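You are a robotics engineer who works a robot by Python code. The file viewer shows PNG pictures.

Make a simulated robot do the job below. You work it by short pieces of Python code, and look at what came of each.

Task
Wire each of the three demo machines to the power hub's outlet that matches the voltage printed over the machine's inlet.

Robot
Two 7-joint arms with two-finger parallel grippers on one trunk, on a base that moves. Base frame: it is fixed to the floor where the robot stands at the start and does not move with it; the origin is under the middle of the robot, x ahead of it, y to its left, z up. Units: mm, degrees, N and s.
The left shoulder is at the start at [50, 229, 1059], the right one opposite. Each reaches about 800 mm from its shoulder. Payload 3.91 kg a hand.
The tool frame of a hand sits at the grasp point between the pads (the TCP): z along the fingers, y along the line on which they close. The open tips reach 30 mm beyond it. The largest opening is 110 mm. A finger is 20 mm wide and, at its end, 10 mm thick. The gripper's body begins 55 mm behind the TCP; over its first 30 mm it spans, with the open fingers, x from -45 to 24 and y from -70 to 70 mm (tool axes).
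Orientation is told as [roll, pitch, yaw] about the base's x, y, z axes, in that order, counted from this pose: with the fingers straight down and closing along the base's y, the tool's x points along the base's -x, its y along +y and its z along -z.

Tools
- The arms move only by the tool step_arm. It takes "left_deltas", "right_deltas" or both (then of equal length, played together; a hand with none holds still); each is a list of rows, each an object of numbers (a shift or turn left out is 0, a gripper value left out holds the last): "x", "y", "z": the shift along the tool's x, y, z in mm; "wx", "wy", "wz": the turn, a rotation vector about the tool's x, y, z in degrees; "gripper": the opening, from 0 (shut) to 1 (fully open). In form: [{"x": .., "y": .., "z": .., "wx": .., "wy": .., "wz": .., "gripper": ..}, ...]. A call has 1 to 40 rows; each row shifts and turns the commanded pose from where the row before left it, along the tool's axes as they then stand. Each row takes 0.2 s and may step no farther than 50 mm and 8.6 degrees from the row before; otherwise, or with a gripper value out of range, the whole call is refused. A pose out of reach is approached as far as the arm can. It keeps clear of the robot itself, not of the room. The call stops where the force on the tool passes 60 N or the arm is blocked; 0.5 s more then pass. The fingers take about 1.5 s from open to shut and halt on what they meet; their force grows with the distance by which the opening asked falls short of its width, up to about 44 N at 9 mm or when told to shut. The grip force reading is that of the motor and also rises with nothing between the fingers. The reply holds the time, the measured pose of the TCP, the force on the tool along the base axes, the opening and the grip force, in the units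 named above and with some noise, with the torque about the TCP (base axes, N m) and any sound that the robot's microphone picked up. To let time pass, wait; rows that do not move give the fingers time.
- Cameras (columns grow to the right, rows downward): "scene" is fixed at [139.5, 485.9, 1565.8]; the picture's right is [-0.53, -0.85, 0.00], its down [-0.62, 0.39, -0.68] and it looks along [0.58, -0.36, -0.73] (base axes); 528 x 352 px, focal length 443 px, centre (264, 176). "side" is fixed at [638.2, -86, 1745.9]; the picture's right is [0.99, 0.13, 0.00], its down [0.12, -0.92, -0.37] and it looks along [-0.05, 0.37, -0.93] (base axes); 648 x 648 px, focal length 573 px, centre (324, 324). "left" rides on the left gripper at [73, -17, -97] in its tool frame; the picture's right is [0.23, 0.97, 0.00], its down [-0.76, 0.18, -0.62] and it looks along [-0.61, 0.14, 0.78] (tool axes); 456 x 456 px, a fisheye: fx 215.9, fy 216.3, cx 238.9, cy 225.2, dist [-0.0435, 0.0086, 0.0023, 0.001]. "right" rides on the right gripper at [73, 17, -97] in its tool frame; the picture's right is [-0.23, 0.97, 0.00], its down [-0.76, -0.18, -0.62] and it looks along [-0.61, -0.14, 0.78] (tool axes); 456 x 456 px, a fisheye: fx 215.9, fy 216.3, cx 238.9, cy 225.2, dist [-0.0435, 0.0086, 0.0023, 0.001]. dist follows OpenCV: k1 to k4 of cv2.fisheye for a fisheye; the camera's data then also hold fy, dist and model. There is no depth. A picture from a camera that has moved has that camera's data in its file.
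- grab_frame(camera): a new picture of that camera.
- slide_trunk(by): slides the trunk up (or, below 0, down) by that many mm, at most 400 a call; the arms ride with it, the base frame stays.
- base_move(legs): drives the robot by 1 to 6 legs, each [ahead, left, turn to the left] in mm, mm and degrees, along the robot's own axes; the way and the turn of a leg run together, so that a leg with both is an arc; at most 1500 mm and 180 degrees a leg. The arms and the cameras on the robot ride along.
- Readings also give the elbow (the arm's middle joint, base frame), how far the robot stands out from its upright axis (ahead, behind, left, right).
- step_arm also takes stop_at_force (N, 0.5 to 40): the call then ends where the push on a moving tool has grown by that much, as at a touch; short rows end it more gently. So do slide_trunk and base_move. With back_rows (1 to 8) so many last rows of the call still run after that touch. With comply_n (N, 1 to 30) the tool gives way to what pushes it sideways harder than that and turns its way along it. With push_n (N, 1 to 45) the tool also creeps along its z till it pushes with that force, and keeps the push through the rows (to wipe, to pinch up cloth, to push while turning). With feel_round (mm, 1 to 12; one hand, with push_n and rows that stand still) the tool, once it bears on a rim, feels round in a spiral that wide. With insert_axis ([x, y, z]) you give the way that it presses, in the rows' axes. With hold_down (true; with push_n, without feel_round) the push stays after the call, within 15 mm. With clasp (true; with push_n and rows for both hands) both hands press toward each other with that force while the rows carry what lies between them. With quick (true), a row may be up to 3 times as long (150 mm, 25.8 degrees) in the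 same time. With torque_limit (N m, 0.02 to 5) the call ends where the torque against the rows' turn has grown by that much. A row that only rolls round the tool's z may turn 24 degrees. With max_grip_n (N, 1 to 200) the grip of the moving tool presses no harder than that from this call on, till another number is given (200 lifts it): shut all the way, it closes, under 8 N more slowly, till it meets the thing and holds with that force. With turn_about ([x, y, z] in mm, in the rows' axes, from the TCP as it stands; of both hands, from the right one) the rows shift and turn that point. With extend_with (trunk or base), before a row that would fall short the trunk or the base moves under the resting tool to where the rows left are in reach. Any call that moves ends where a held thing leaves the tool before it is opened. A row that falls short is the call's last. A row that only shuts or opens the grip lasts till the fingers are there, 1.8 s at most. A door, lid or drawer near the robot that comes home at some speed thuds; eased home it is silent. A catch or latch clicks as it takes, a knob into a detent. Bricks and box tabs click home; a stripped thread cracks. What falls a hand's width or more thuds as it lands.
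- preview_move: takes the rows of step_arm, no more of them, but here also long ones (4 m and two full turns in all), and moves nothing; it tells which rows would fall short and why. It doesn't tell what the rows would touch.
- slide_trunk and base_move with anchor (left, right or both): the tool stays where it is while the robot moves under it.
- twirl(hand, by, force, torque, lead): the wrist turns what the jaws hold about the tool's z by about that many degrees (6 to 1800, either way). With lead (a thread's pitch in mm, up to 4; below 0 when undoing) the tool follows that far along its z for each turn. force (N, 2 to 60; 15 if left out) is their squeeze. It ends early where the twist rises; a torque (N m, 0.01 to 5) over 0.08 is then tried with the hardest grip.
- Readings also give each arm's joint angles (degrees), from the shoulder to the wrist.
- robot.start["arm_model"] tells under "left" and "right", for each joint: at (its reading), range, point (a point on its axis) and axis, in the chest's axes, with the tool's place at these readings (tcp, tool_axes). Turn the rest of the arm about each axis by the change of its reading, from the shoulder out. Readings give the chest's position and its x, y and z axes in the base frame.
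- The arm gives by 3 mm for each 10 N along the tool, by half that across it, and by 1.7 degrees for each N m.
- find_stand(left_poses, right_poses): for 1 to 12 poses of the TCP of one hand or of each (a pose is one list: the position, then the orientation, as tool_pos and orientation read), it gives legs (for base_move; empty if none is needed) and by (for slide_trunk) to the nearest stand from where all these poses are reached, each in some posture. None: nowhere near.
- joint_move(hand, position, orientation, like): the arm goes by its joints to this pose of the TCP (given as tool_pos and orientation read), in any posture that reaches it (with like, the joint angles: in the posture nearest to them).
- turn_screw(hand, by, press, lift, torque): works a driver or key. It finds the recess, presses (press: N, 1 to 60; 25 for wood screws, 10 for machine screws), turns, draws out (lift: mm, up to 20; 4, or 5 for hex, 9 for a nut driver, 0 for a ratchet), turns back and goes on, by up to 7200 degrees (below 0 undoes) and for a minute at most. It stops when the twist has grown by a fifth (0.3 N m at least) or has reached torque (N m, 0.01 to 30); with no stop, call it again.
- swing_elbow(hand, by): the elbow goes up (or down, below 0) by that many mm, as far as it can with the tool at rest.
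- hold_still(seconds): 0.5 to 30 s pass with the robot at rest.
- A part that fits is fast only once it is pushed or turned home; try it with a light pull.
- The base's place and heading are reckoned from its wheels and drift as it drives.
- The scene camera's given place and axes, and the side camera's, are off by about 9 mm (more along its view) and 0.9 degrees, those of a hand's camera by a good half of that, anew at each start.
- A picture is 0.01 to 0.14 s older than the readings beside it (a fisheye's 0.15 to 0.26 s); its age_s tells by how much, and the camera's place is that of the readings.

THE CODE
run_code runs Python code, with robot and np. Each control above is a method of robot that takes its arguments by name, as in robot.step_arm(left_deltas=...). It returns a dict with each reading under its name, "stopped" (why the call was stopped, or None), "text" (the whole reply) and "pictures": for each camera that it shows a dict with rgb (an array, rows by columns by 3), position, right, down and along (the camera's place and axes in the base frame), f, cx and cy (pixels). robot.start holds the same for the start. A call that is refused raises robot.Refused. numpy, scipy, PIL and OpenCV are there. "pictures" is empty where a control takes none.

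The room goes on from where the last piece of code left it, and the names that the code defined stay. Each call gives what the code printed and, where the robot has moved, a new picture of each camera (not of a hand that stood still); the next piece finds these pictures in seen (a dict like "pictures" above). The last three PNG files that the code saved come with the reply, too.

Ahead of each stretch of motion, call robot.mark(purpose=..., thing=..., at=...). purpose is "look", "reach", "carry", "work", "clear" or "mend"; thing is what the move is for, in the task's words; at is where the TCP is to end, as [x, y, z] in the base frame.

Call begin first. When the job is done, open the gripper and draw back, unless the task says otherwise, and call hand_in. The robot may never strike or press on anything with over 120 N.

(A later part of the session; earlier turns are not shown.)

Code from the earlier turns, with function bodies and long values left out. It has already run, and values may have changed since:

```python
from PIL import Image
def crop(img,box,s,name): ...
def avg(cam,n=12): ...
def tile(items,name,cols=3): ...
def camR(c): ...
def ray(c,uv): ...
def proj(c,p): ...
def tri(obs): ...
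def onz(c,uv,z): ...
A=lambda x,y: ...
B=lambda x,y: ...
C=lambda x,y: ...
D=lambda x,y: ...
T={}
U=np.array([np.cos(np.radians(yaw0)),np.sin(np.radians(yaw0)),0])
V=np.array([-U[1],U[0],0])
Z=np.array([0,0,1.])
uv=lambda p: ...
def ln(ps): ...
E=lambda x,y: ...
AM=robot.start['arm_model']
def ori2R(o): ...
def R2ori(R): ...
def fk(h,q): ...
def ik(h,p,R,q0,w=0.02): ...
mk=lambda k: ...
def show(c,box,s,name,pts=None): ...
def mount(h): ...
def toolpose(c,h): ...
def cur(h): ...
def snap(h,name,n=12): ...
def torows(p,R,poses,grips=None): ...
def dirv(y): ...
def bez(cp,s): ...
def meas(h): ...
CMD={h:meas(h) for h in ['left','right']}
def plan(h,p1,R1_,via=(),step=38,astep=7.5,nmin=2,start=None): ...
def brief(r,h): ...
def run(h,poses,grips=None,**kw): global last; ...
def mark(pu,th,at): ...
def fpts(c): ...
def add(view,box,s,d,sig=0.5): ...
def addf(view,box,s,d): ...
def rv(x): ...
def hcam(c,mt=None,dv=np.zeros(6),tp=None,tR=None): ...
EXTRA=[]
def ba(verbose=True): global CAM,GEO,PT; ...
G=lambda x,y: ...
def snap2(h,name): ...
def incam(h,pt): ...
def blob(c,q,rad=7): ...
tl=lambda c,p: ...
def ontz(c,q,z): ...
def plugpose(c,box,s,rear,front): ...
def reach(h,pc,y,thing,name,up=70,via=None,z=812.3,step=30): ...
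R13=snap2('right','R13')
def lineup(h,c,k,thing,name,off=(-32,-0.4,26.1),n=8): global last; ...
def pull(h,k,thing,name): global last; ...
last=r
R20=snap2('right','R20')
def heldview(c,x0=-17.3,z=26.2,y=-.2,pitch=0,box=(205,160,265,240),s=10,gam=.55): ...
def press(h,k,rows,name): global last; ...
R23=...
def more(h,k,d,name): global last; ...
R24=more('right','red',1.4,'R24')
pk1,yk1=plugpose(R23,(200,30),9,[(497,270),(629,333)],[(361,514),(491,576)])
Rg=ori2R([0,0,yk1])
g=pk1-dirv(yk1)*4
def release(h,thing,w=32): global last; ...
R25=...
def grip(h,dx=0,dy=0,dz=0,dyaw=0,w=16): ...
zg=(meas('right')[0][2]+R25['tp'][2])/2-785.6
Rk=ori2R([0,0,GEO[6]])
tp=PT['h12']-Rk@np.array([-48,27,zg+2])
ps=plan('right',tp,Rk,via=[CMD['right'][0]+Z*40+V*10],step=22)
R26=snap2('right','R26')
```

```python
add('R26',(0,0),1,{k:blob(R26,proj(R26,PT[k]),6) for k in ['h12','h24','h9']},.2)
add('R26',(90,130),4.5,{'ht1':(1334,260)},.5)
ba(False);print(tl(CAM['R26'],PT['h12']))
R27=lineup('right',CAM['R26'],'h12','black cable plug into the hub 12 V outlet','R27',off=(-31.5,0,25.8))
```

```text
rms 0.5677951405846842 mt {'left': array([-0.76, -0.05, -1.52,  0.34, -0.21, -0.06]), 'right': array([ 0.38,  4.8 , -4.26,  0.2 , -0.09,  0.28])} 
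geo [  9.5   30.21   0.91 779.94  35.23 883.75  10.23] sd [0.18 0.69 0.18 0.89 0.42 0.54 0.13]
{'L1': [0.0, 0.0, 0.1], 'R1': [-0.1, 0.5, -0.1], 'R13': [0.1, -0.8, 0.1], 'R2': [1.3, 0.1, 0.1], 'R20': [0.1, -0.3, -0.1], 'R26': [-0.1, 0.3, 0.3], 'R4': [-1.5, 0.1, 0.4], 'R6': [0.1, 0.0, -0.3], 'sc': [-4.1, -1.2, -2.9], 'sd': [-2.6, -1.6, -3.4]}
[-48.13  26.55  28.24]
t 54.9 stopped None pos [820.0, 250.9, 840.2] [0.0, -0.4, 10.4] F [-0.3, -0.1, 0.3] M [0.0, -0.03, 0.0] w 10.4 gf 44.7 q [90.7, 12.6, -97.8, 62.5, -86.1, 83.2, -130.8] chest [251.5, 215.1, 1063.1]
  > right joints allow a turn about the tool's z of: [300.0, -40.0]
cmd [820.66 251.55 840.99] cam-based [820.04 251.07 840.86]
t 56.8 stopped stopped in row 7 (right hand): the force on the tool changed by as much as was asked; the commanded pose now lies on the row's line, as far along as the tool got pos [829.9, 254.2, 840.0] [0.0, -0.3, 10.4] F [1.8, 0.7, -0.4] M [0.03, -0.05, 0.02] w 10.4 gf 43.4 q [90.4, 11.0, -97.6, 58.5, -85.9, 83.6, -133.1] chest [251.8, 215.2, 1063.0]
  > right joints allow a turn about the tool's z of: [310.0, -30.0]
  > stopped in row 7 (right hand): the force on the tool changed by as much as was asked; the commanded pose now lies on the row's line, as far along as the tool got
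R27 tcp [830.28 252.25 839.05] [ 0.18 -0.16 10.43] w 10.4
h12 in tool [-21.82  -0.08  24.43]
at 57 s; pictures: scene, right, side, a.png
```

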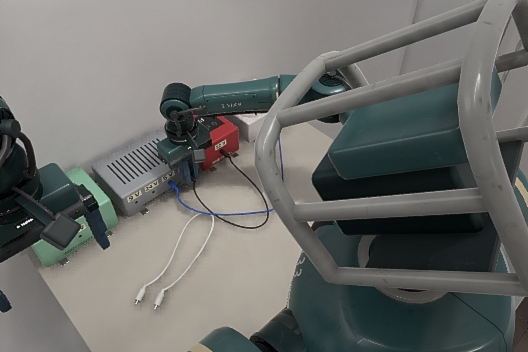

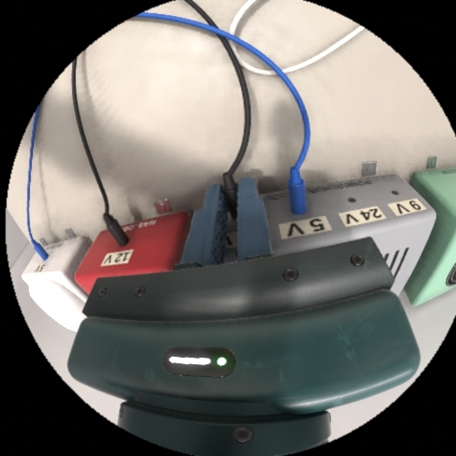

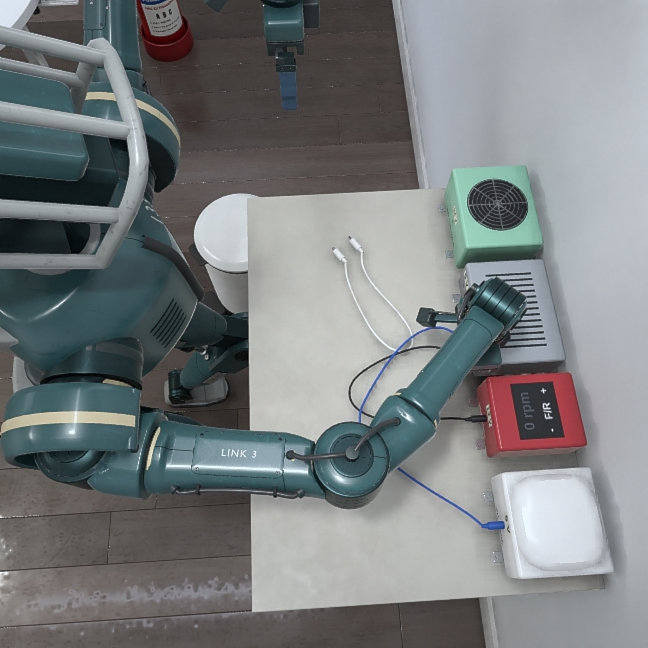

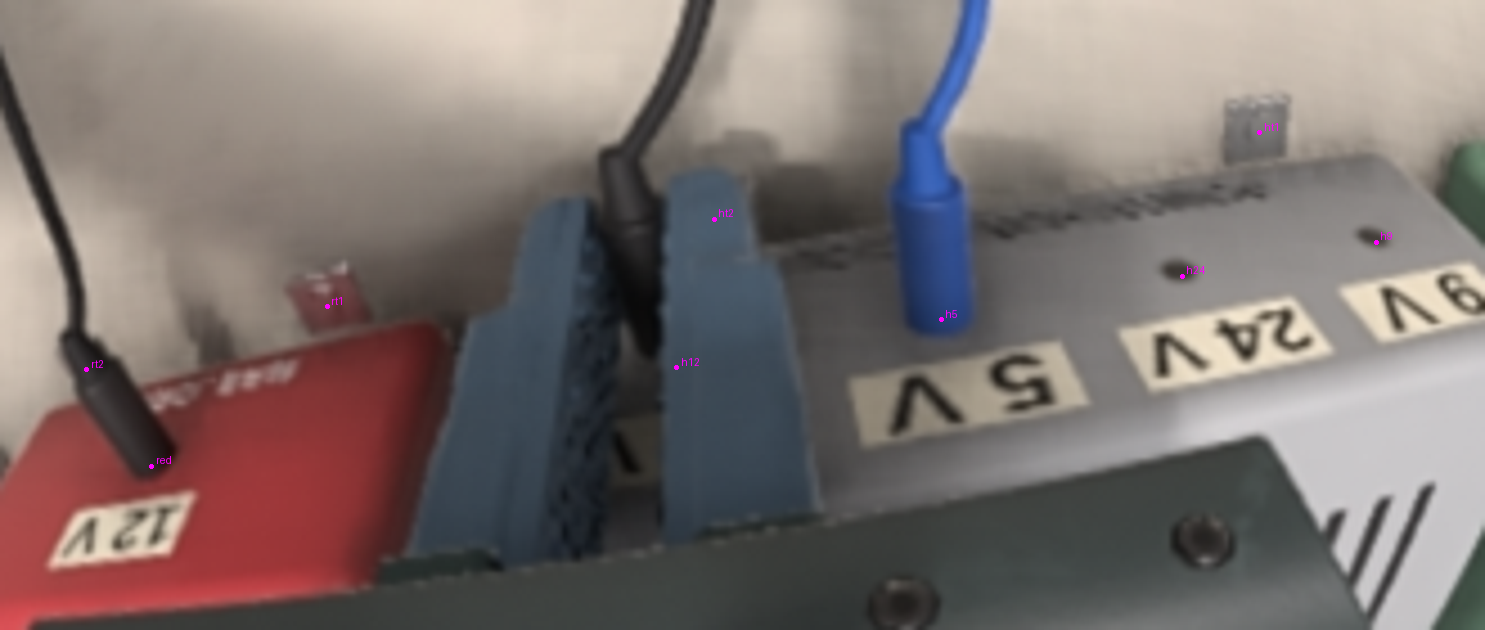

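```python
def pull(h,k,thing,name):
    global last
    Rk=ori2R([0,0,GEO[6]]);f=Rk.T@np.array(last[h+'_wrist_force']);d=(f[0]+3.3)/2.55;y=float(np.clip(f[1]/6,-1,1))
    mark('work',thing,CMD[h][0]-U*1)
    r=robot.step_arm(**{h+'_deltas':[{'x':float(d*.6),'y':y},{'x':float(d*.4)},{'x':0},{'x':0}]});last=r;brief(r,h);CMD[h]=meas(h)
    c=snap2(h,name);print(k,'in tool',tl(c,PT[k]),'F tool',Rk.T@np.array(last[h+'_wrist_force']));return c
c,ok=press('right','h12',[{'x':-1.1}]*9,'R28')
if ok: R29=pull('right','h12','light pull on the black plug in the hub','R29')
```

```text
t 59.0 stopped None pos [835.0, 256.1, 841.7] [0.0, 0.6, 10.6] F [-9.7, -2.0, -0.6] M [-0.06, 0.19, 0.0] w 10.4 gf 43.9 q [90.1, 9.2, -97.4, 54.4, -85.2, 84.5, -135.7] chest [250.8, 214.2, 1061.4]
  > right joints allow a turn about the tool's z of: [310.0, -30.0]
  > heard: snap
R28 tcp [835.81 254.47 840.1 ] [-0.08  0.65 10.6 ] w 10.4
h12 in tool [-16.6   -1.14  25.53]
t 59.8 stopped None pos [834.6, 255.9, 841.3] [0.3, -0.5, 10.7] F [4.6, 4.0, -0.8] M [0.08, -0.04, 0.1] w 10.4 gf 43.9 q [90.3, 10.4, -97.4, 56.8, -85.9, 83.5, -134.3] chest [252.4, 216.3, 1062.4]
  > left_mean force: [-0.02, 0.56, 0.45]
  > right_mean force: [3.85, 3.28, -1.04]
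  > right joints allow a turn about the tool's z of: [310.0, -30.0]
R29 tcp [836.5  254.04 839.14] [ 0.16 -0.22 10.58] w 10.4
h12 in tool [-16.08  -0.94  25.13] F tool [-5.24  3.12  0.8 ]
at 60 s; pictures: scene, right, side, a.png
```

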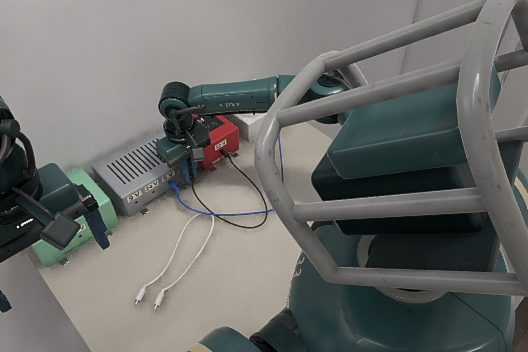

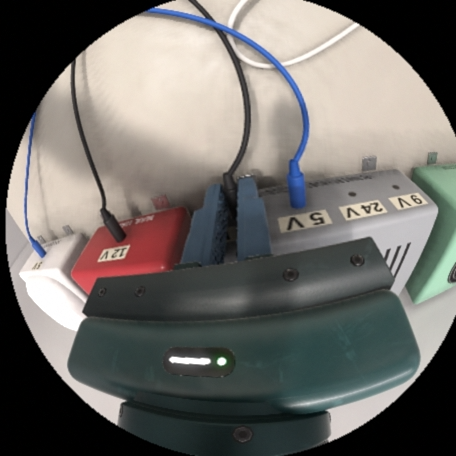

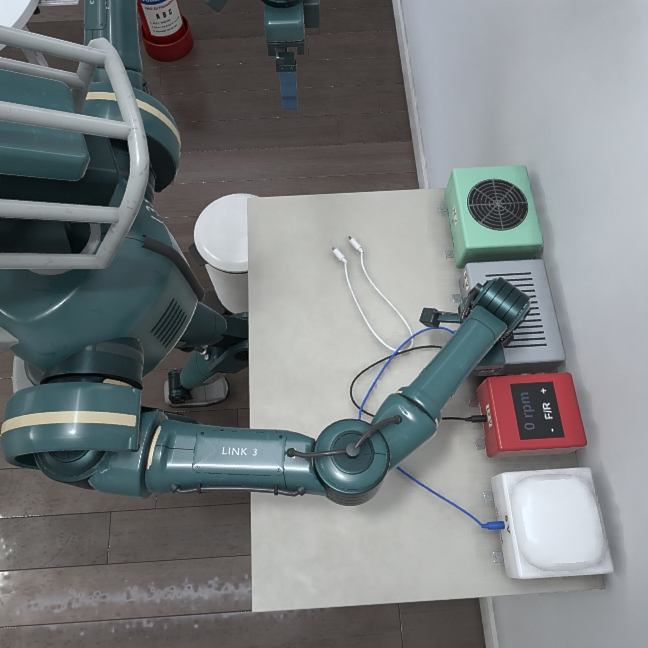

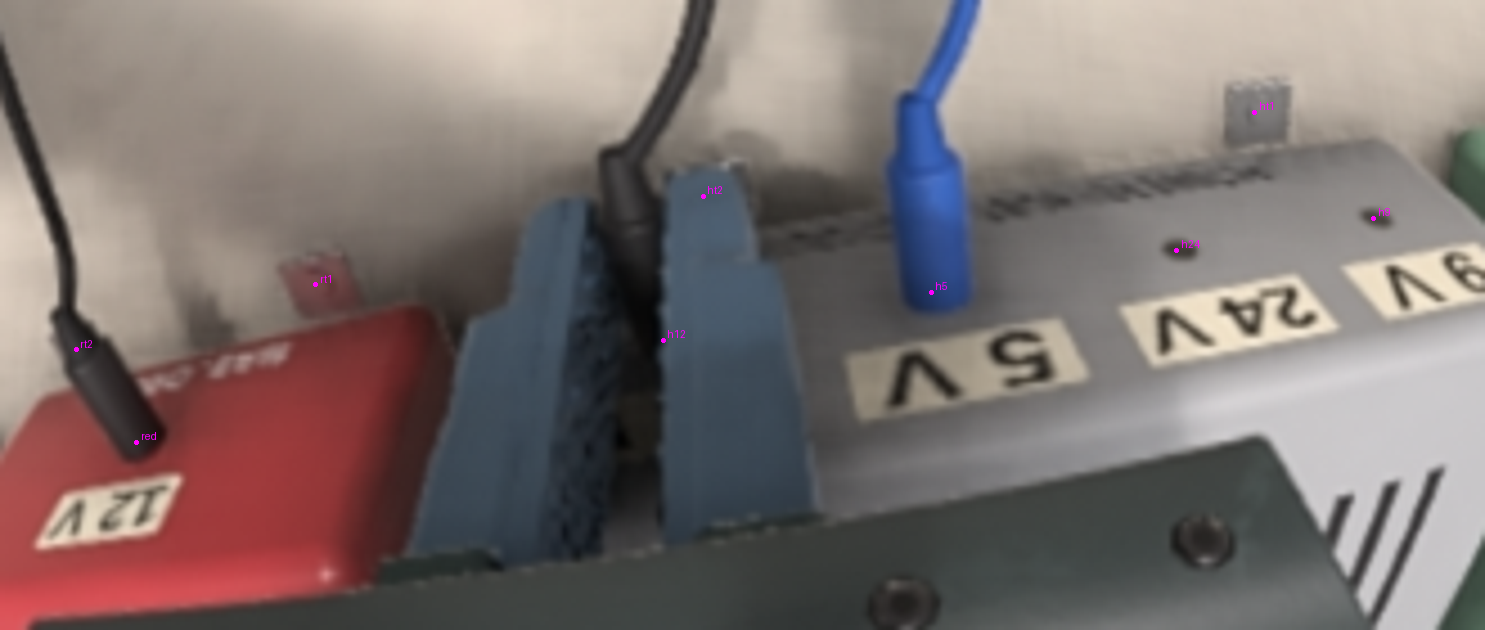

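```python
CMD['left']=meas('left');print(CMD['left'][0])
Rk=ori2R([0,0,GEO[6]]);Rw=ori2R([0,0,132.5])
gw1=PT['w1']-dirv(132.5)*4;gw1[2]=812;gw2=PT['w2']-dirv(132.5)*4;gw2[2]=812
seq=[(gw1+Z*60,Rw),(gw1,Rw),(gw1+Z*60,Rw),(PT['h24']-Rk@np.array([-50,0,26]),Rk),(PT['h24']-Rk@np.array([-12,0,26]),Rk),(gw2+Z*60,Rw),(gw2,Rw),(PT['fan']-Rk@np.array([-50,0,26]),Rk),(PT['fan']-Rk@np.array([-12,0,26]),Rk)]
print(robot.preview_move(left_deltas=torows(*CMD['left'],seq))['text'])
park=U*650-V*120+Z*990
print(robot.preview_move(right_deltas=torows(*CMD['right'],[(CMD['right'][0]+Z*50,Rk),(park,Rk)]))['text'])
c=np.array(last['chest position']);Rb=np.array(last['chest axes']).T
sols=[]
rng=np.random.default_rng(0);rg=np.array(AM['left']['range'])
for i in range(25):
    q,e=ik('left',Rb.T@(seq[0][0]-c),Rb.T@Rw,rng.uniform(rg[:,0],rg[:,1]))
    if e<.5:
        q0=q.copy();es=[];p0,R0_=seq[0]
        for pp,RR in seq[1:]:
            for p_,R_ in plan('left',pp,RR,start=(p0,R0_),step=120,astep=50):
                q,e=ik('left',Rb.T@(p_-c),Rb.T@R_,q)
            es.append(round(e));p0,R0_=pp,RR
        print(q0.round(0),fk('left',q0)[2].round(0),max(es),q.round(0))
```

```text
[ 505.46  546.   1139.94]
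left hand would fall short: row 4, 5, 6, 8, 9 (row 4: joint 1, 2 at its end (1 is at the shoulder); short by 158.0 mm and 94.0 degrees; another posture of the arm reaches the last pose; with extend_with the robot looks for a place from which the rows are in reach)
every row is in reach
[ 134.   27. -147.  113.  -59.   50.   -3.] [263. 360. 184.] 0 [ 104.   24. -125.   65.  -65.   71. -147.]
[  77.   46.  -74.  113.   84.  -99. -172.] [275. 439. -47.] 0 [ 104.   24. -125.   65.  -65.   71. -147.]
[ 94.  47. -95. 113. -88.  87.   8.] [275. 443.  16.] 0 [  90.   29.  -96.   65.  -88.   84. -144.]
[-61. 140.  54. 113. -75.  67.   5.] [271. 417. 110.] 130 [ -66.  147.   47.   83.  -65.   55. -143.]
[  76.   46.  -73.  113.   83. -100. -172.] [274. 438. -51.] 0 [ 104.   24. -125.   65.  -65.   71. -147.]
[ 72.  45. -68. 113. -98. 103.   8.] [274. 435. -64.] 0 [  81.   29.  -78.   65. -101.   93. -144.]
[ 122.   39. -129.  113.  -73.   65.    5.] [271. 412. 121.] 0 [ 101.   26. -118.   65.  -71.   74. -146.]
at 60 s; pictures: scene, side
```

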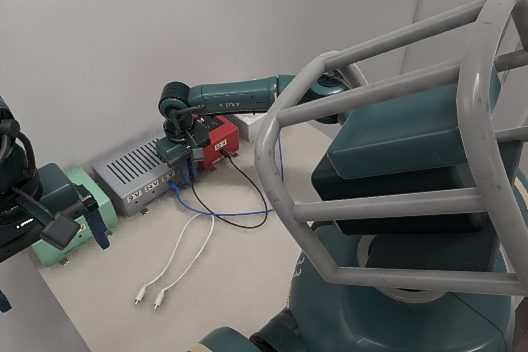

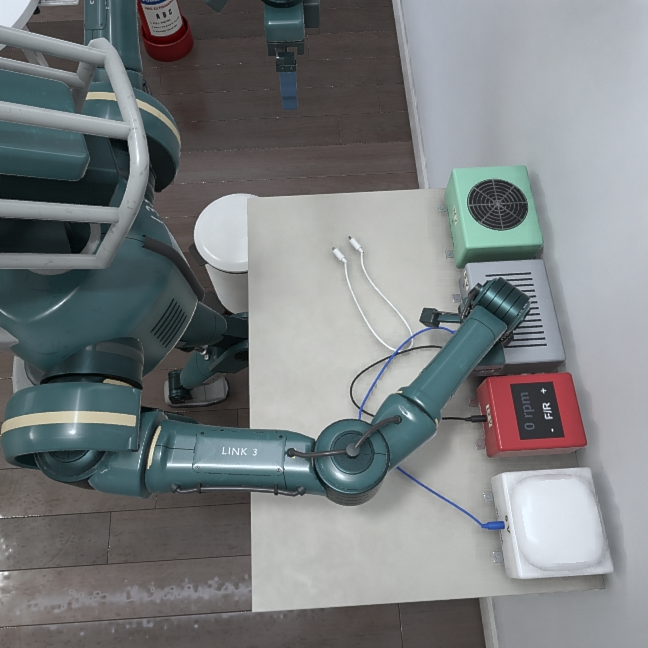

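```python
release('right','black cable plug in the hub',26)
mark('clear','black cable plug in the hub',park)
ps=plan('right',park,Rk,via=[CMD['right'][0]+Z*110-U*15],step=34)
r=run('right',ps,[None,None,None]+[min(1,.24+.76*(i+1)/7) for i in range(len(ps)-3)])
c=np.array(last['chest position']);Rb=np.array(last['chest axes']).T
q0=np.array(last['left_joint angles'])
for seed in [[94,47,-95,113,-88,87,8],[105,45,-105,113,-80,85,8]]:
    q1,e=ik('left',Rb.T@(gw1+Z*85-c),Rb.T@Rw,np.array(seed,float));print(q1.round(0),e)
    for s in np.linspace(0,1,9):
        p,R,el=fk('left',q0+(q1-q0)*s);print(uv(Rb@p+c).round(0),R[:,2],uv(Rb@el+c).round(0))
sd2=avg('side',10);sc2=avg('scene',10);crop(sd2['rgb'],(300,210,520,550),4,'a.png')
```

```text
t 60.4 stopped None pos [834.8, 255.8, 841.4] [-0.1, -0.3, 10.6] F [0.2, 0.2, 0.2] M [-0.01, -0.05, -0.02] w 25.4 gf 0.0 q [90.2, 9.8, -97.5, 55.9, -85.8, 83.9, -134.7] chest [251.6, 214.4, 1063.6]
  > right joints allow a turn about the tool's z of: [310.0, -30.0]
t 63.6 stopped None pos [658.3, 6.3, 989.5] [0.1, 0.1, 10.3] F [1.0, -0.3, 0.3] M [-0.03, 0.02, 0.0] w 109.7 gf 0.0 q [109.3, 66.5, -88.5, 119.7, -73.4, 102.7, -125.1] chest [250.9, 215.0, 1060.2]
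  > right joints allow a turn about the tool's z of: [300.0, -40.0]
cmd [660.95   6.23 990.  ] cam-based [661.03   4.61 988.78]
[ 97.  47. -93. 113. -85.  90.   8.] 0.0007009042295633334
[ 599.  439. 1139.] [ 0.  0. -1.] [ 379.  630. 1256.]
[ 603.  501. 1117.] [ 0.06 -0.11 -0.99] [ 345.  663. 1210.]
[ 610.  538. 1076.] [ 0.09 -0.23 -0.97] [ 332.  687. 1155.]
[ 624.  543. 1028.] [ 0.08 -0.34 -0.94] [ 344.  699. 1101.]
[647. 517. 982.] [ 0.04 -0.41 -0.91] [ 376.  700. 1056.]
[670. 470. 948.] [-0.01 -0.42 -0.91] [ 424.  689. 1030.]
[688. 413. 924.] [-0.06 -0.35 -0.93] [ 478.  668. 1026.]
[698. 364. 908.] [-0.07 -0.21 -0.98] [ 529.  638. 1046.]
[707. 334. 897.] [ 0. -0. -1.] [ 569.  601. 1086.]
[ 106.   46. -104.  113.  -81.   84.    7.] 0.0003454438946090725
[ 599.  439. 1139.] [ 0.  0. -1.] [ 379.  630. 1256.]
[ 604.  501. 1117.] [ 0.06 -0.13 -0.99] [ 342.  664. 1209.]
[ 611.  536. 1075.] [ 0.1  -0.26 -0.96] [ 330.  688. 1153.]
[ 628.  536. 1026.] [ 0.1  -0.38 -0.92] [ 343.  700. 1098.]
[652. 504. 982.] [ 0.06 -0.46 -0.89] [ 379.  700. 1055.]
[675. 451. 950.] [-0.01 -0.47 -0.88] [ 430.  688. 1034.]
[690. 394. 927.] [-0.06 -0.39 -0.92] [ 485.  666. 1038.]
[698. 350. 910.] [-0.07 -0.23 -0.97] [ 534.  635. 1068.]
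[707. 334. 897.] [ 0. -0. -1.] [ 566.  598. 1117.]
at 64 s; pictures: scene, right, side, a.png
```

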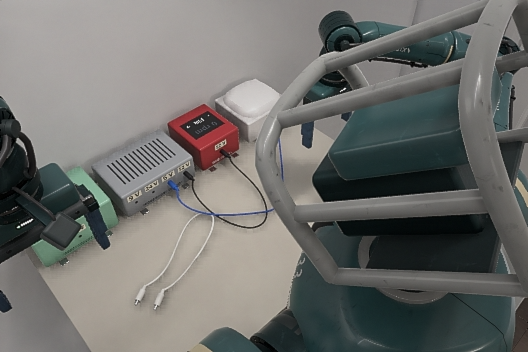

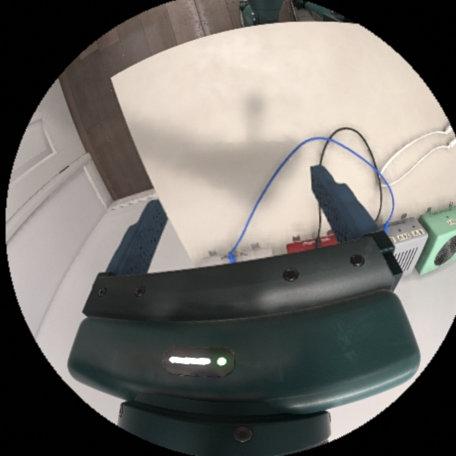

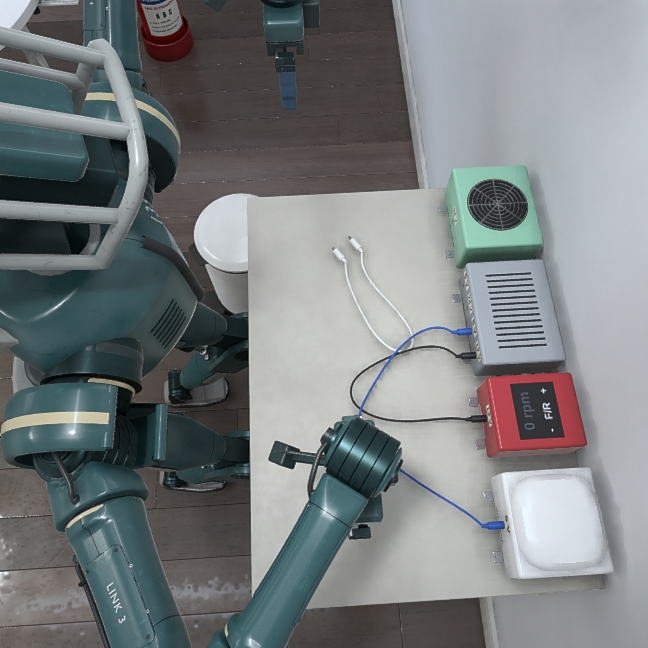

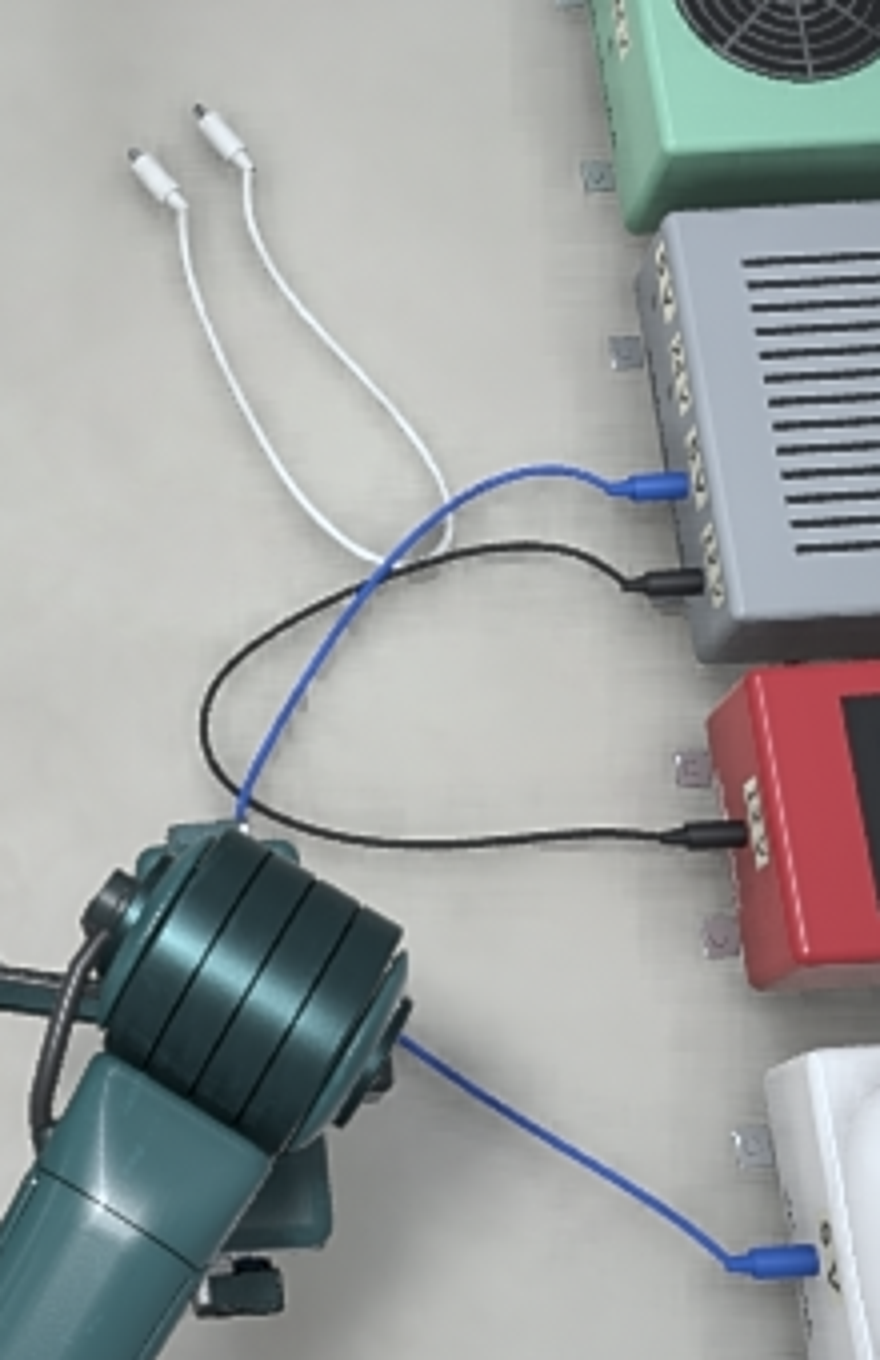

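```python
mark('reach','white cable plug',gw1)
tp=gw1+Z*85
r=robot.joint_move(hand='left',position=[float(x) for x in tp],orientation=[0,0,132.5],like=[97,47,-93,113,-85,90,8]);last=r;brief(r,'left')
r=robot.hold_still(seconds=0.5);last=r;brief(r,'left')
CMD['left']=meas('left')
L2=snap2('left','L2');show(L2,(120,90,360,260),6,'a.png',{**PT,**fpts(L2)});show(L2,(0,0,456,270),3.2,'b.png',PT)
```

```text
t 67.8 stopped None pos [630.9, 463.7, 896.4] [-0.1, 0.0, 132.5] F [0.1, 0.3, 0.8] M [0.03, -0.01, 0.01] w 110.1 gf 0.0 q [95.5, 47.2, -91.4, 112.8, -85.7, 91.0, 7.9] chest [250.7, 215.5, 1059.0]
t 68.3 stopped None pos [630.9, 463.5, 896.3] [-0.1, 0.1, 132.4] F [0.8, 0.2, 0.0] M [0.01, -0.01, 0.03] w 110.1 gf 0.1 q [95.4, 47.3, -91.3, 112.8, -85.7, 90.9, 7.8] chest [250.7, 215.4, 1059.0]
  > left_mean force: [-0.22, 0.01, -0.21]
  > right_mean force: [0.13, -0.08, -0.26]
L2 tcp [631.43 463.79 897.28] [ -0.07   0.15 132.34] w 110.1
at 68 s; pictures: scene, left, side, a.png, b.png
```

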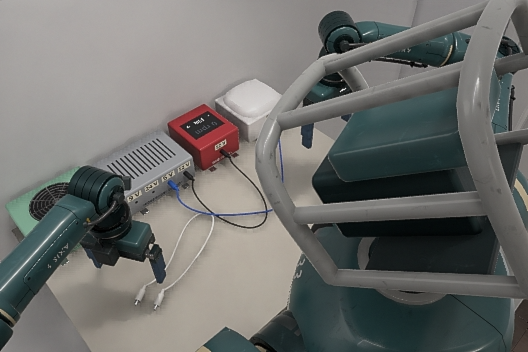

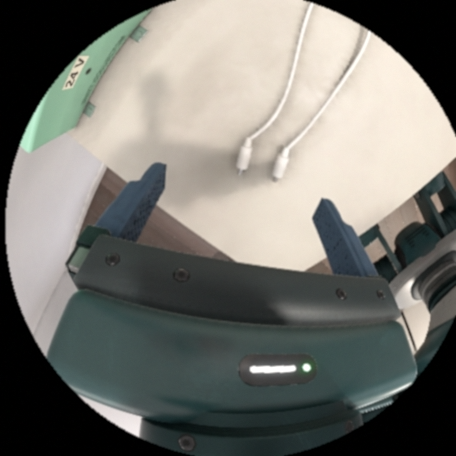

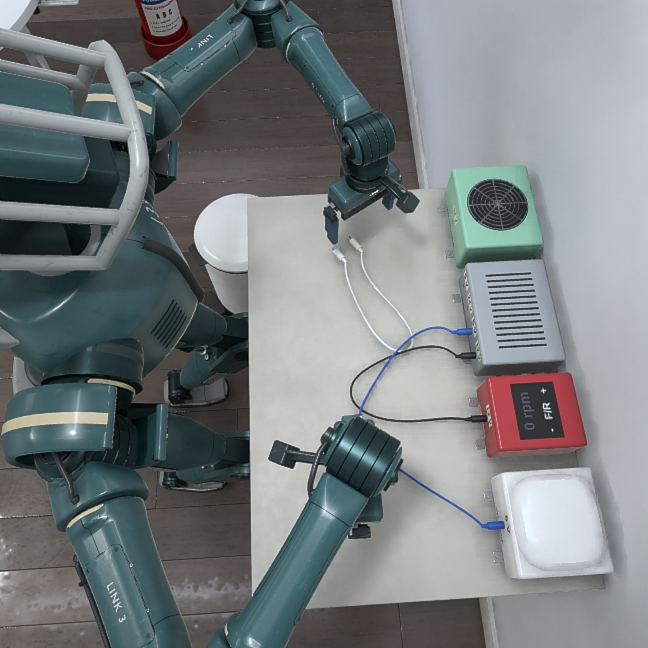

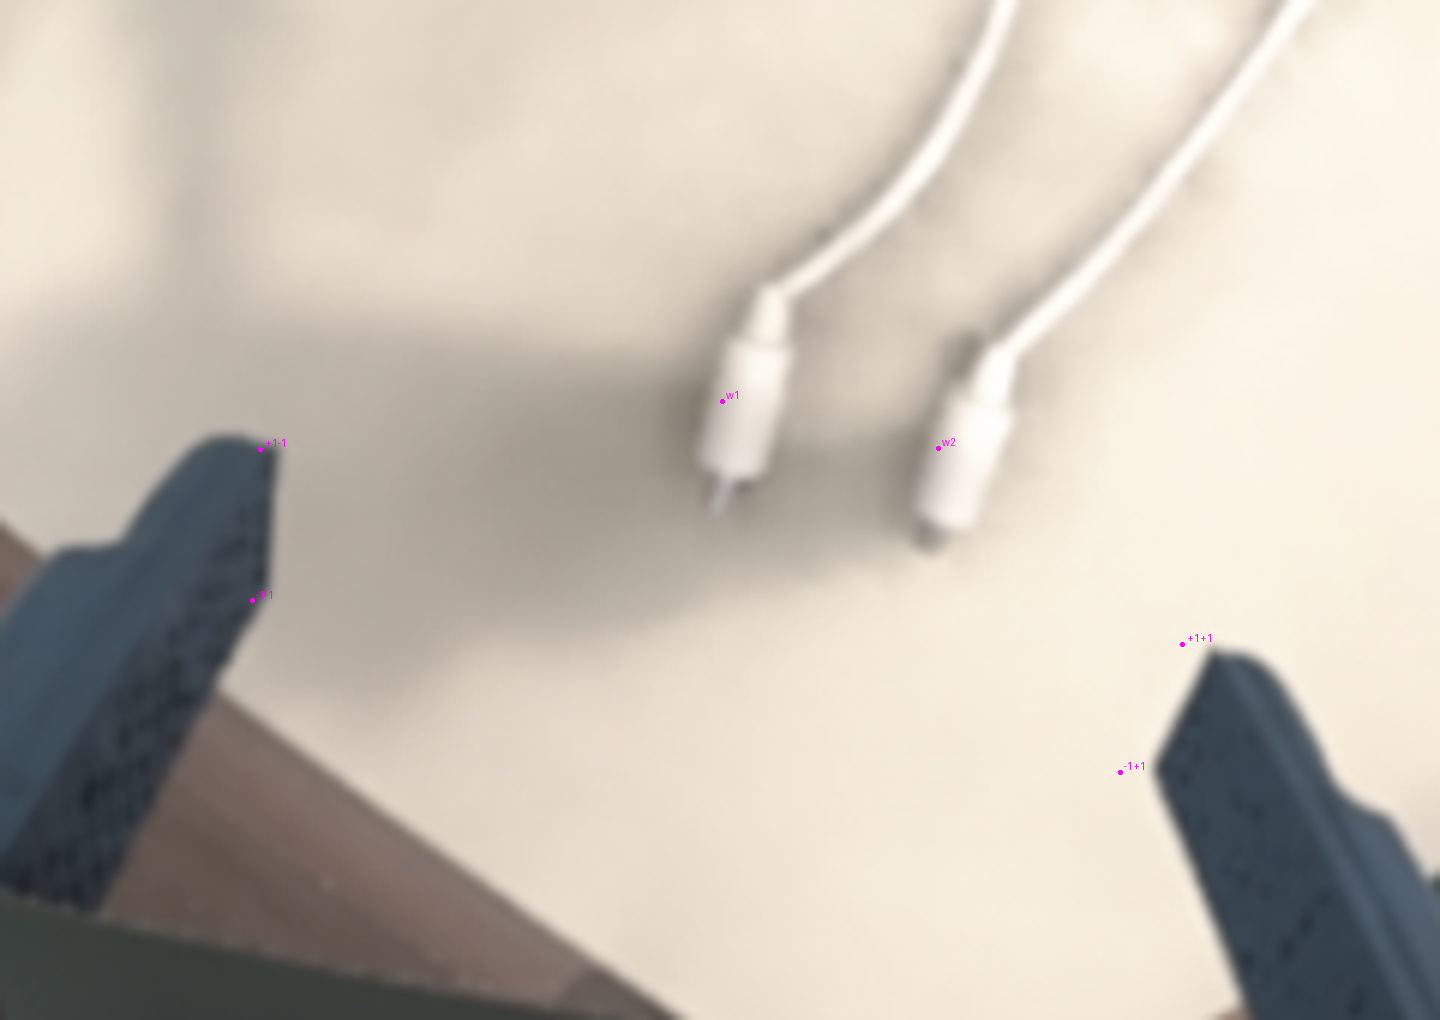

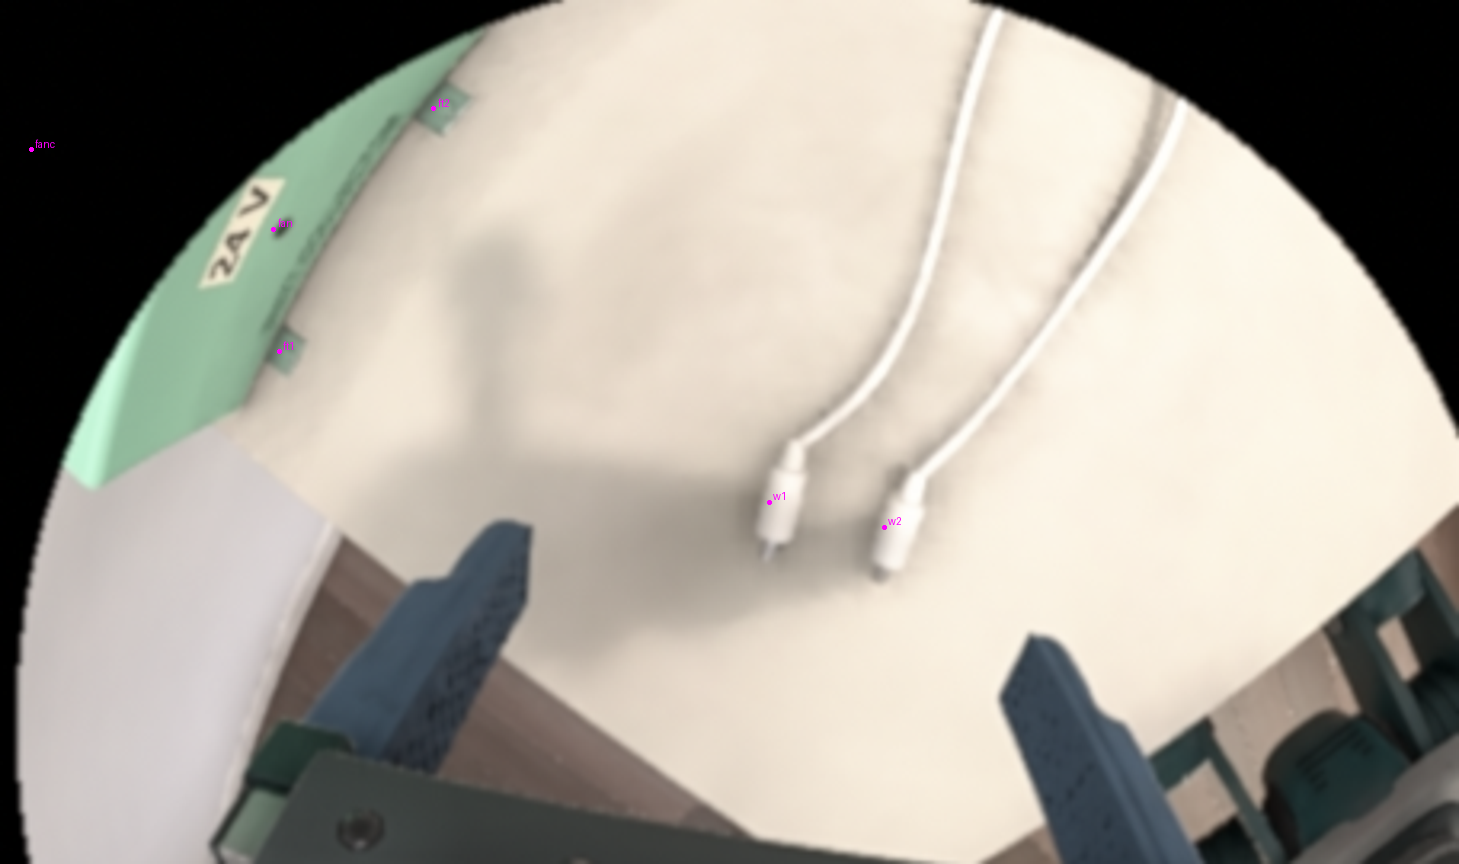

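```python
addf('L2',(120,90),6,{(1,-1):(279,448),(-1,-1):(268,592),(1,1):(1211,648),(-1,1):(1153,769)})
T.update(PT);T['w1n']=PT['w1'];T['w2n']=PT['w2']
add('L2',(120,90),6,{'w1n':(747,409),'w2n':(963,463)},.4)
add('L2',(0,0),3.2,{'ft2':(443,108),'ft1':(286,349)},.5);add('L2',(0,0),3.2,{'fan':(282,228)},.35)
EXTRA.append(lambda pt,g:np.r_[pt['w1n']-pt['w1'],pt['w2n']-pt['w2']]/1.0)
ba(False);c=CAM['L2']
pw1,yw1=plugpose(c,(120,90),6,[(728,338),(793,348)],[(698,467),(763,479)])
pw2,yw2=plugpose(c,(120,90),6,[(953,392),(1012,412)],[(915,513),(970,532)])
g=pw1-dirv(yw1)*4;g[2]=814
mark('reach','white cable plug',g-Z*2)
ps=plan('left',g,ori2R([0,0,yw1]),via=[g+Z*40],step=14);print(len(ps))
r=run('left',ps+[ps[-1]]*2,[30/110]+[None]*(len(ps)+1))
L3=snap2('left','L3');show(L3,(170,120,330,250),9,'a.png',{'c':pw1,'d':pw2,**fpts(L3)});show(L3,(0,0,228,200),6,'b.png',PT)
```

```text
rms 0.5671143142087484 mt {'left': array([-1.96, -3.55, -1.74,  0.21, -0.06, -0.16]), 'right': array([ 0.56,  4.76, -4.64,  0.19, -0.07,  0.22])} 
geo [  9.54  30.18   1.01 780.35  35.36 883.3   10.3 ] sd [0.14 0.68 0.17 0.84 0.41 0.5  0.11]
{'L1': [-0.1, 0.3, 0.1], 'L2': [0.3, -0.2, -0.2], 'R1': [-0.1, 0.4, -0.2], 'R13': [-0.0, -0.9, 0.0], 'R2': [1.3, 0.1, 0.1], 'R20': [0.0, -0.2, -0.1], 'R26': [-0.2, 0.2, 0.3], 'R4': [-1.5, 0.1, 0.4], 'R6': [0.1, 0.2, -0.2], 'sc': [-9.4, -3.6, -7.7], 'sd': [-7.0, -2.9, -5.2]}
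plug [626.57 465.79 785.95] yaw 134.3100896027428 len 24.829667177947552 dia 11.027590486342788 11.615401576504771
plug [597.2  439.27 785.95] yaw 133.3561273115441 len 24.324532772258593 dia 11.252895337632062 11.004359016244903
8
t 70.4 stopped None pos [627.9, 461.9, 813.3] [0.1, 0.0, 134.2] F [-0.7, -0.1, 0.7] M [0.01, -0.02, 0.03] w 30.6 gf 0.2 q [86.3, 47.0, -96.1, 112.7, -95.7, 82.9, 10.4] chest [250.6, 215.4, 1059.0]
  > left_mean force: [0.12, -0.39, -0.07]
  > right_mean force: [-0.06, -0.1, 0.38]
  > left joints allow a turn about the tool's z of: [180.0, -160.0]
cmd [629.36 462.92 814.  ] cam-based [628.64 462.44 814.43]
L3 tcp [628.64 462.44 814.43] [  0.04   0.06 134.22] w 30.6
at 70 s; pictures: scene, left, side, a.png, b.png
```

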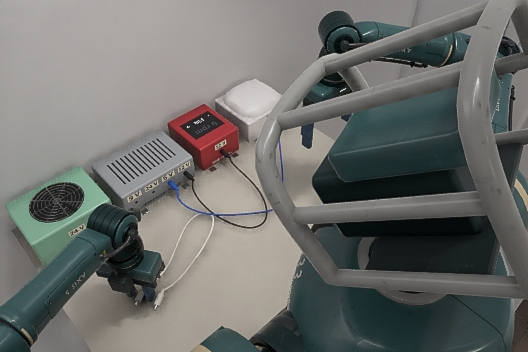

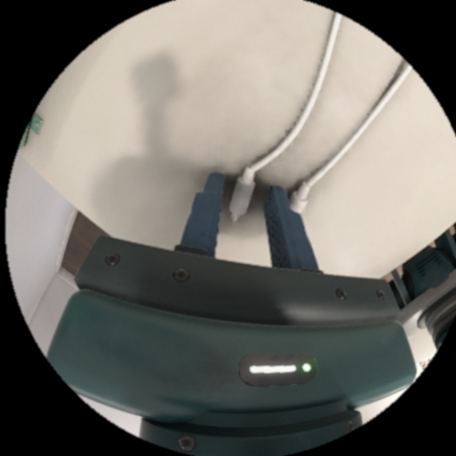

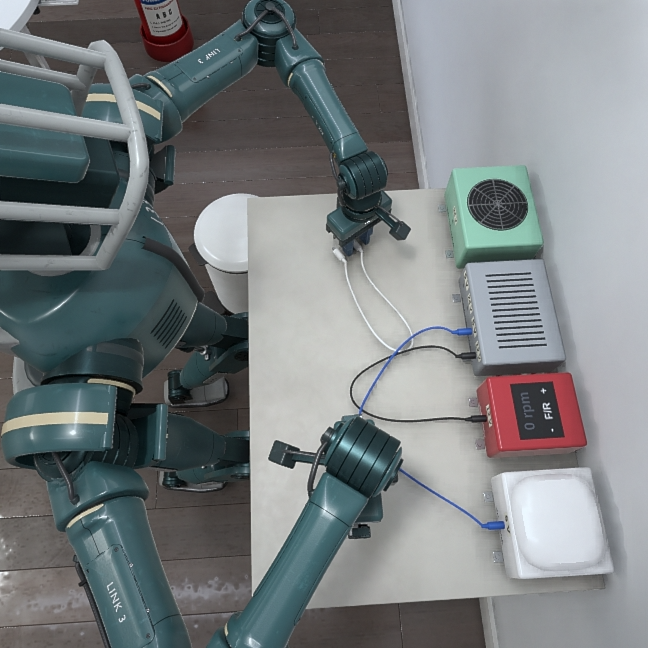

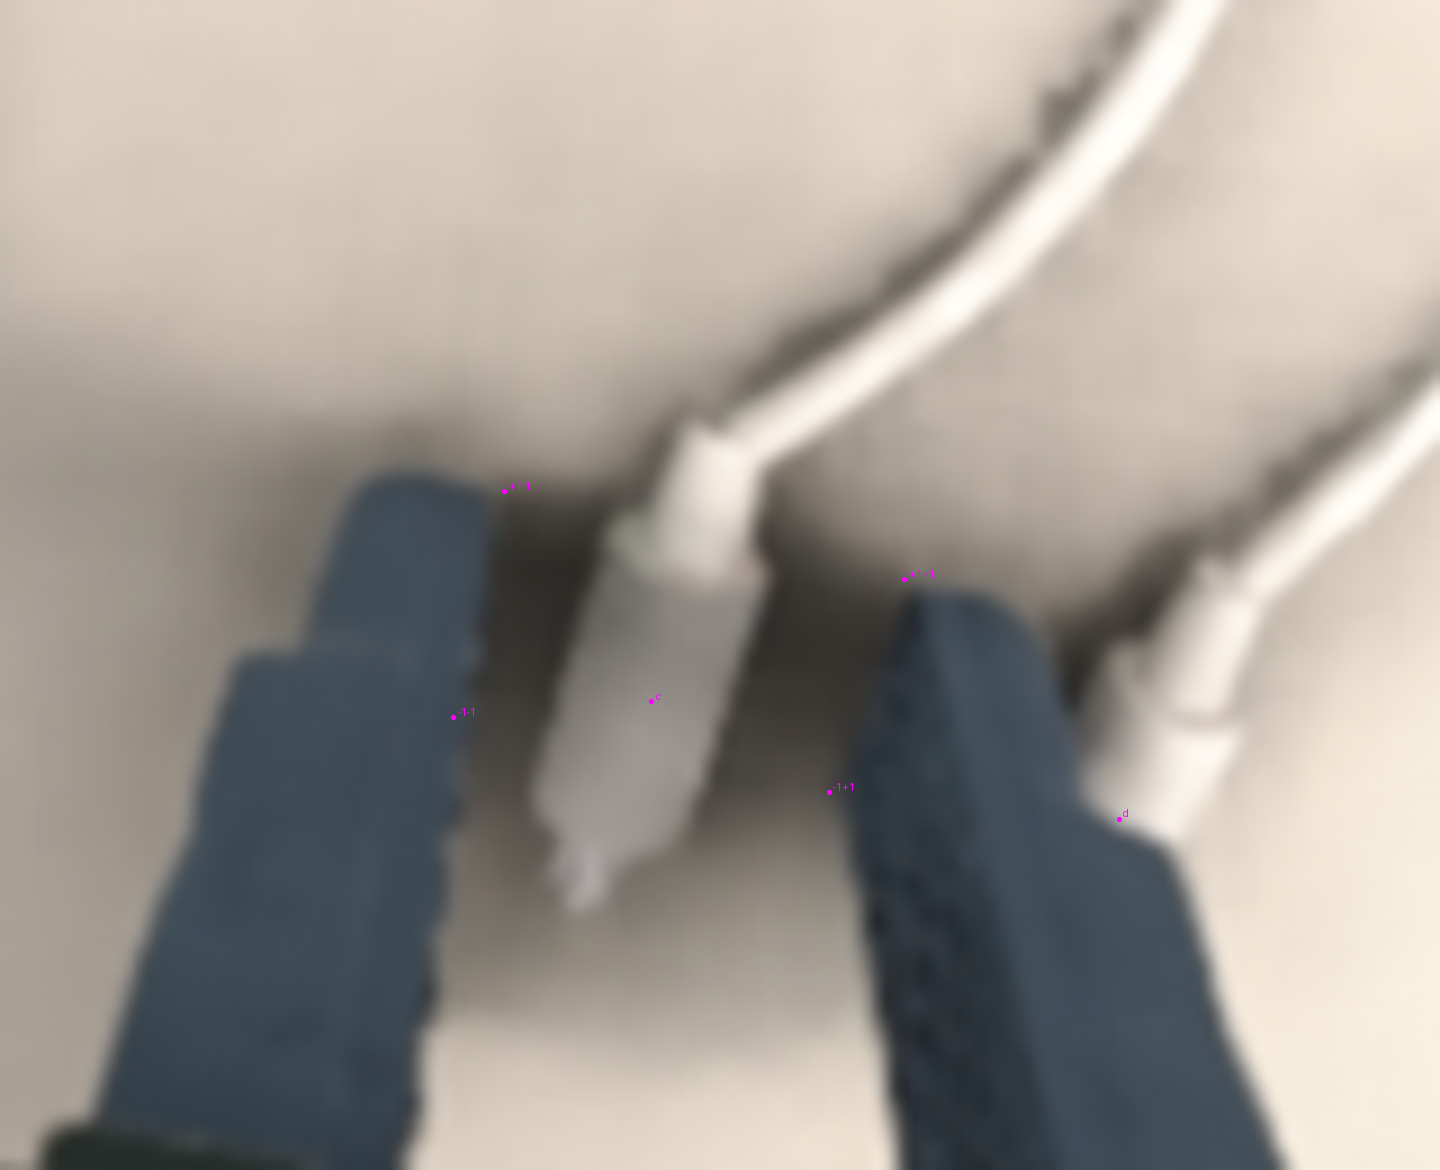

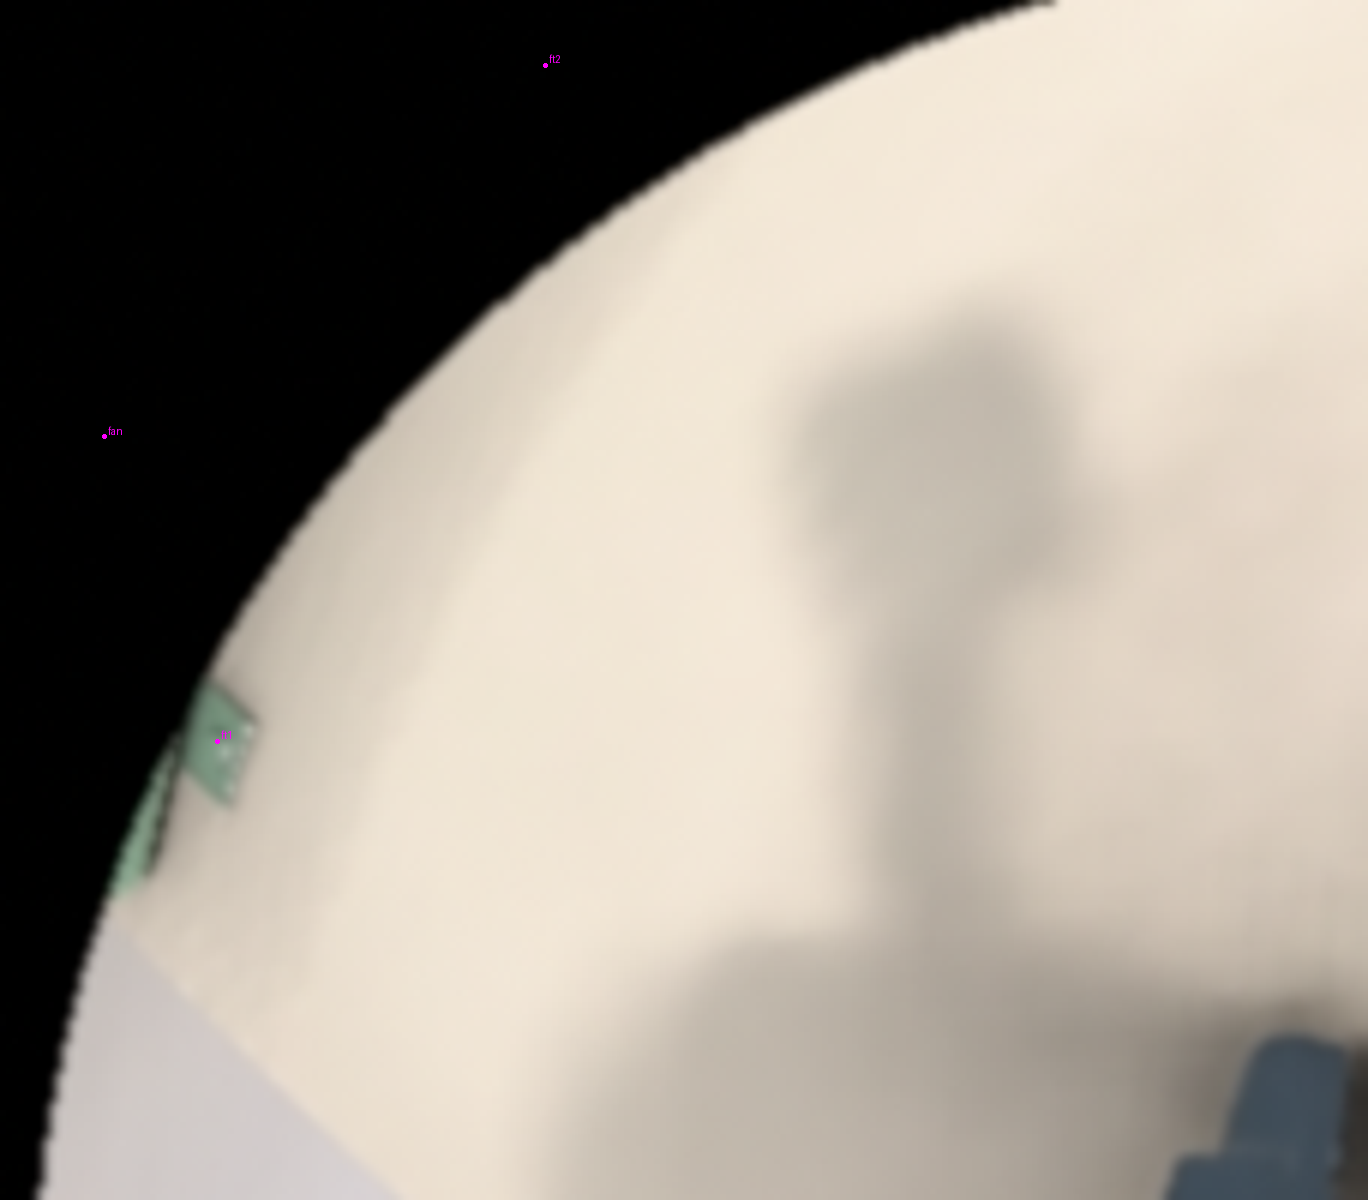

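```python
addf('L3',(170,120),9,{(1,-1):(498,494),(1,1):(914,585),(-1,1):(843,785)})
add('L3',(170,120),9,{'w1n':(648,691)},.4);add('L3',(0,0),6,{'ft1':(219,742)},.5)
T.update(PT);ba(False);c=CAM['L3']
p_,y_=plugpose(c,(170,120),9,[(607,530),(772,570)],[(531,800),(686,835)]);print(tl(c,p_),c['tp'])
grip('left',dx=float(tl(c,p_)[0]+4.3),dy=float(tl(c,p_)[1]),dz=2.3,w=25)
L4=snap2('left','L4');Image.fromarray(heldview(L4,y=0,z=25.8,box=(212,160,272,240))).save('a.png')
```

```text
rms 0.5698959024348467 mt {'left': array([-2.12, -3.64, -1.65,  0.2 , -0.05, -0.15]), 'right': array([ 0.38,  4.69, -4.35,  0.19, -0.06,  0.21])} 
geo [  9.5   30.17   0.87 780.05  35.35 883.49  10.29] sd [0.13 0.68 0.14 0.84 0.41 0.49 0.11]
{'L1': [-0.1, 0.3, 0.1], 'L2': [0.6, -0.2, -0.3], 'L3': [-0.2, -0.1, 0.3], 'R1': [-0.1, 0.3, -0.1], 'R13': [-0.0, -0.9, 0.0], 'R2': [1.3, 0.1, 0.1], 'R20': [0.0, -0.2, -0.1], 'R26': [-0.2, 0.2, 0.3], 'R4': [-1.5, 0.1, 0.4], 'R6': [0.2, 0.1, -0.2], 'sc': [-9.0, -3.6, -7.1], 'sd': [-6.7, -3.4, -5.4]}
plug [627.23 465.61 785.65] yaw 133.39118873381184 len 24.643210222543978 dia 12.549450285797642 12.801950097821987
[-3.24 -1.46 28.52] [628.44 462.29 814.17]
t 71.1 stopped None pos [629.2, 462.2, 811.8] [-0.1, 0.0, 134.6] F [-0.1, -0.1, -0.7] M [0.02, -0.01, -0.02] w 10.3 gf 43.9 q [86.1, 46.9, -96.1, 112.2, -95.9, 82.7, 10.5] chest [250.7, 215.4, 1059.0]
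  > left joints allow a turn about the tool's z of: [180.0, -160.0]
cmd [631.15 463.19 811.7 ] cam-based [630.64 464.6  812.52]
L4 tcp [630.64 464.6  812.52] [  0.05   0.15 134.78] w 10.3
at 71 s; pictures: scene, left, side, a.png
```

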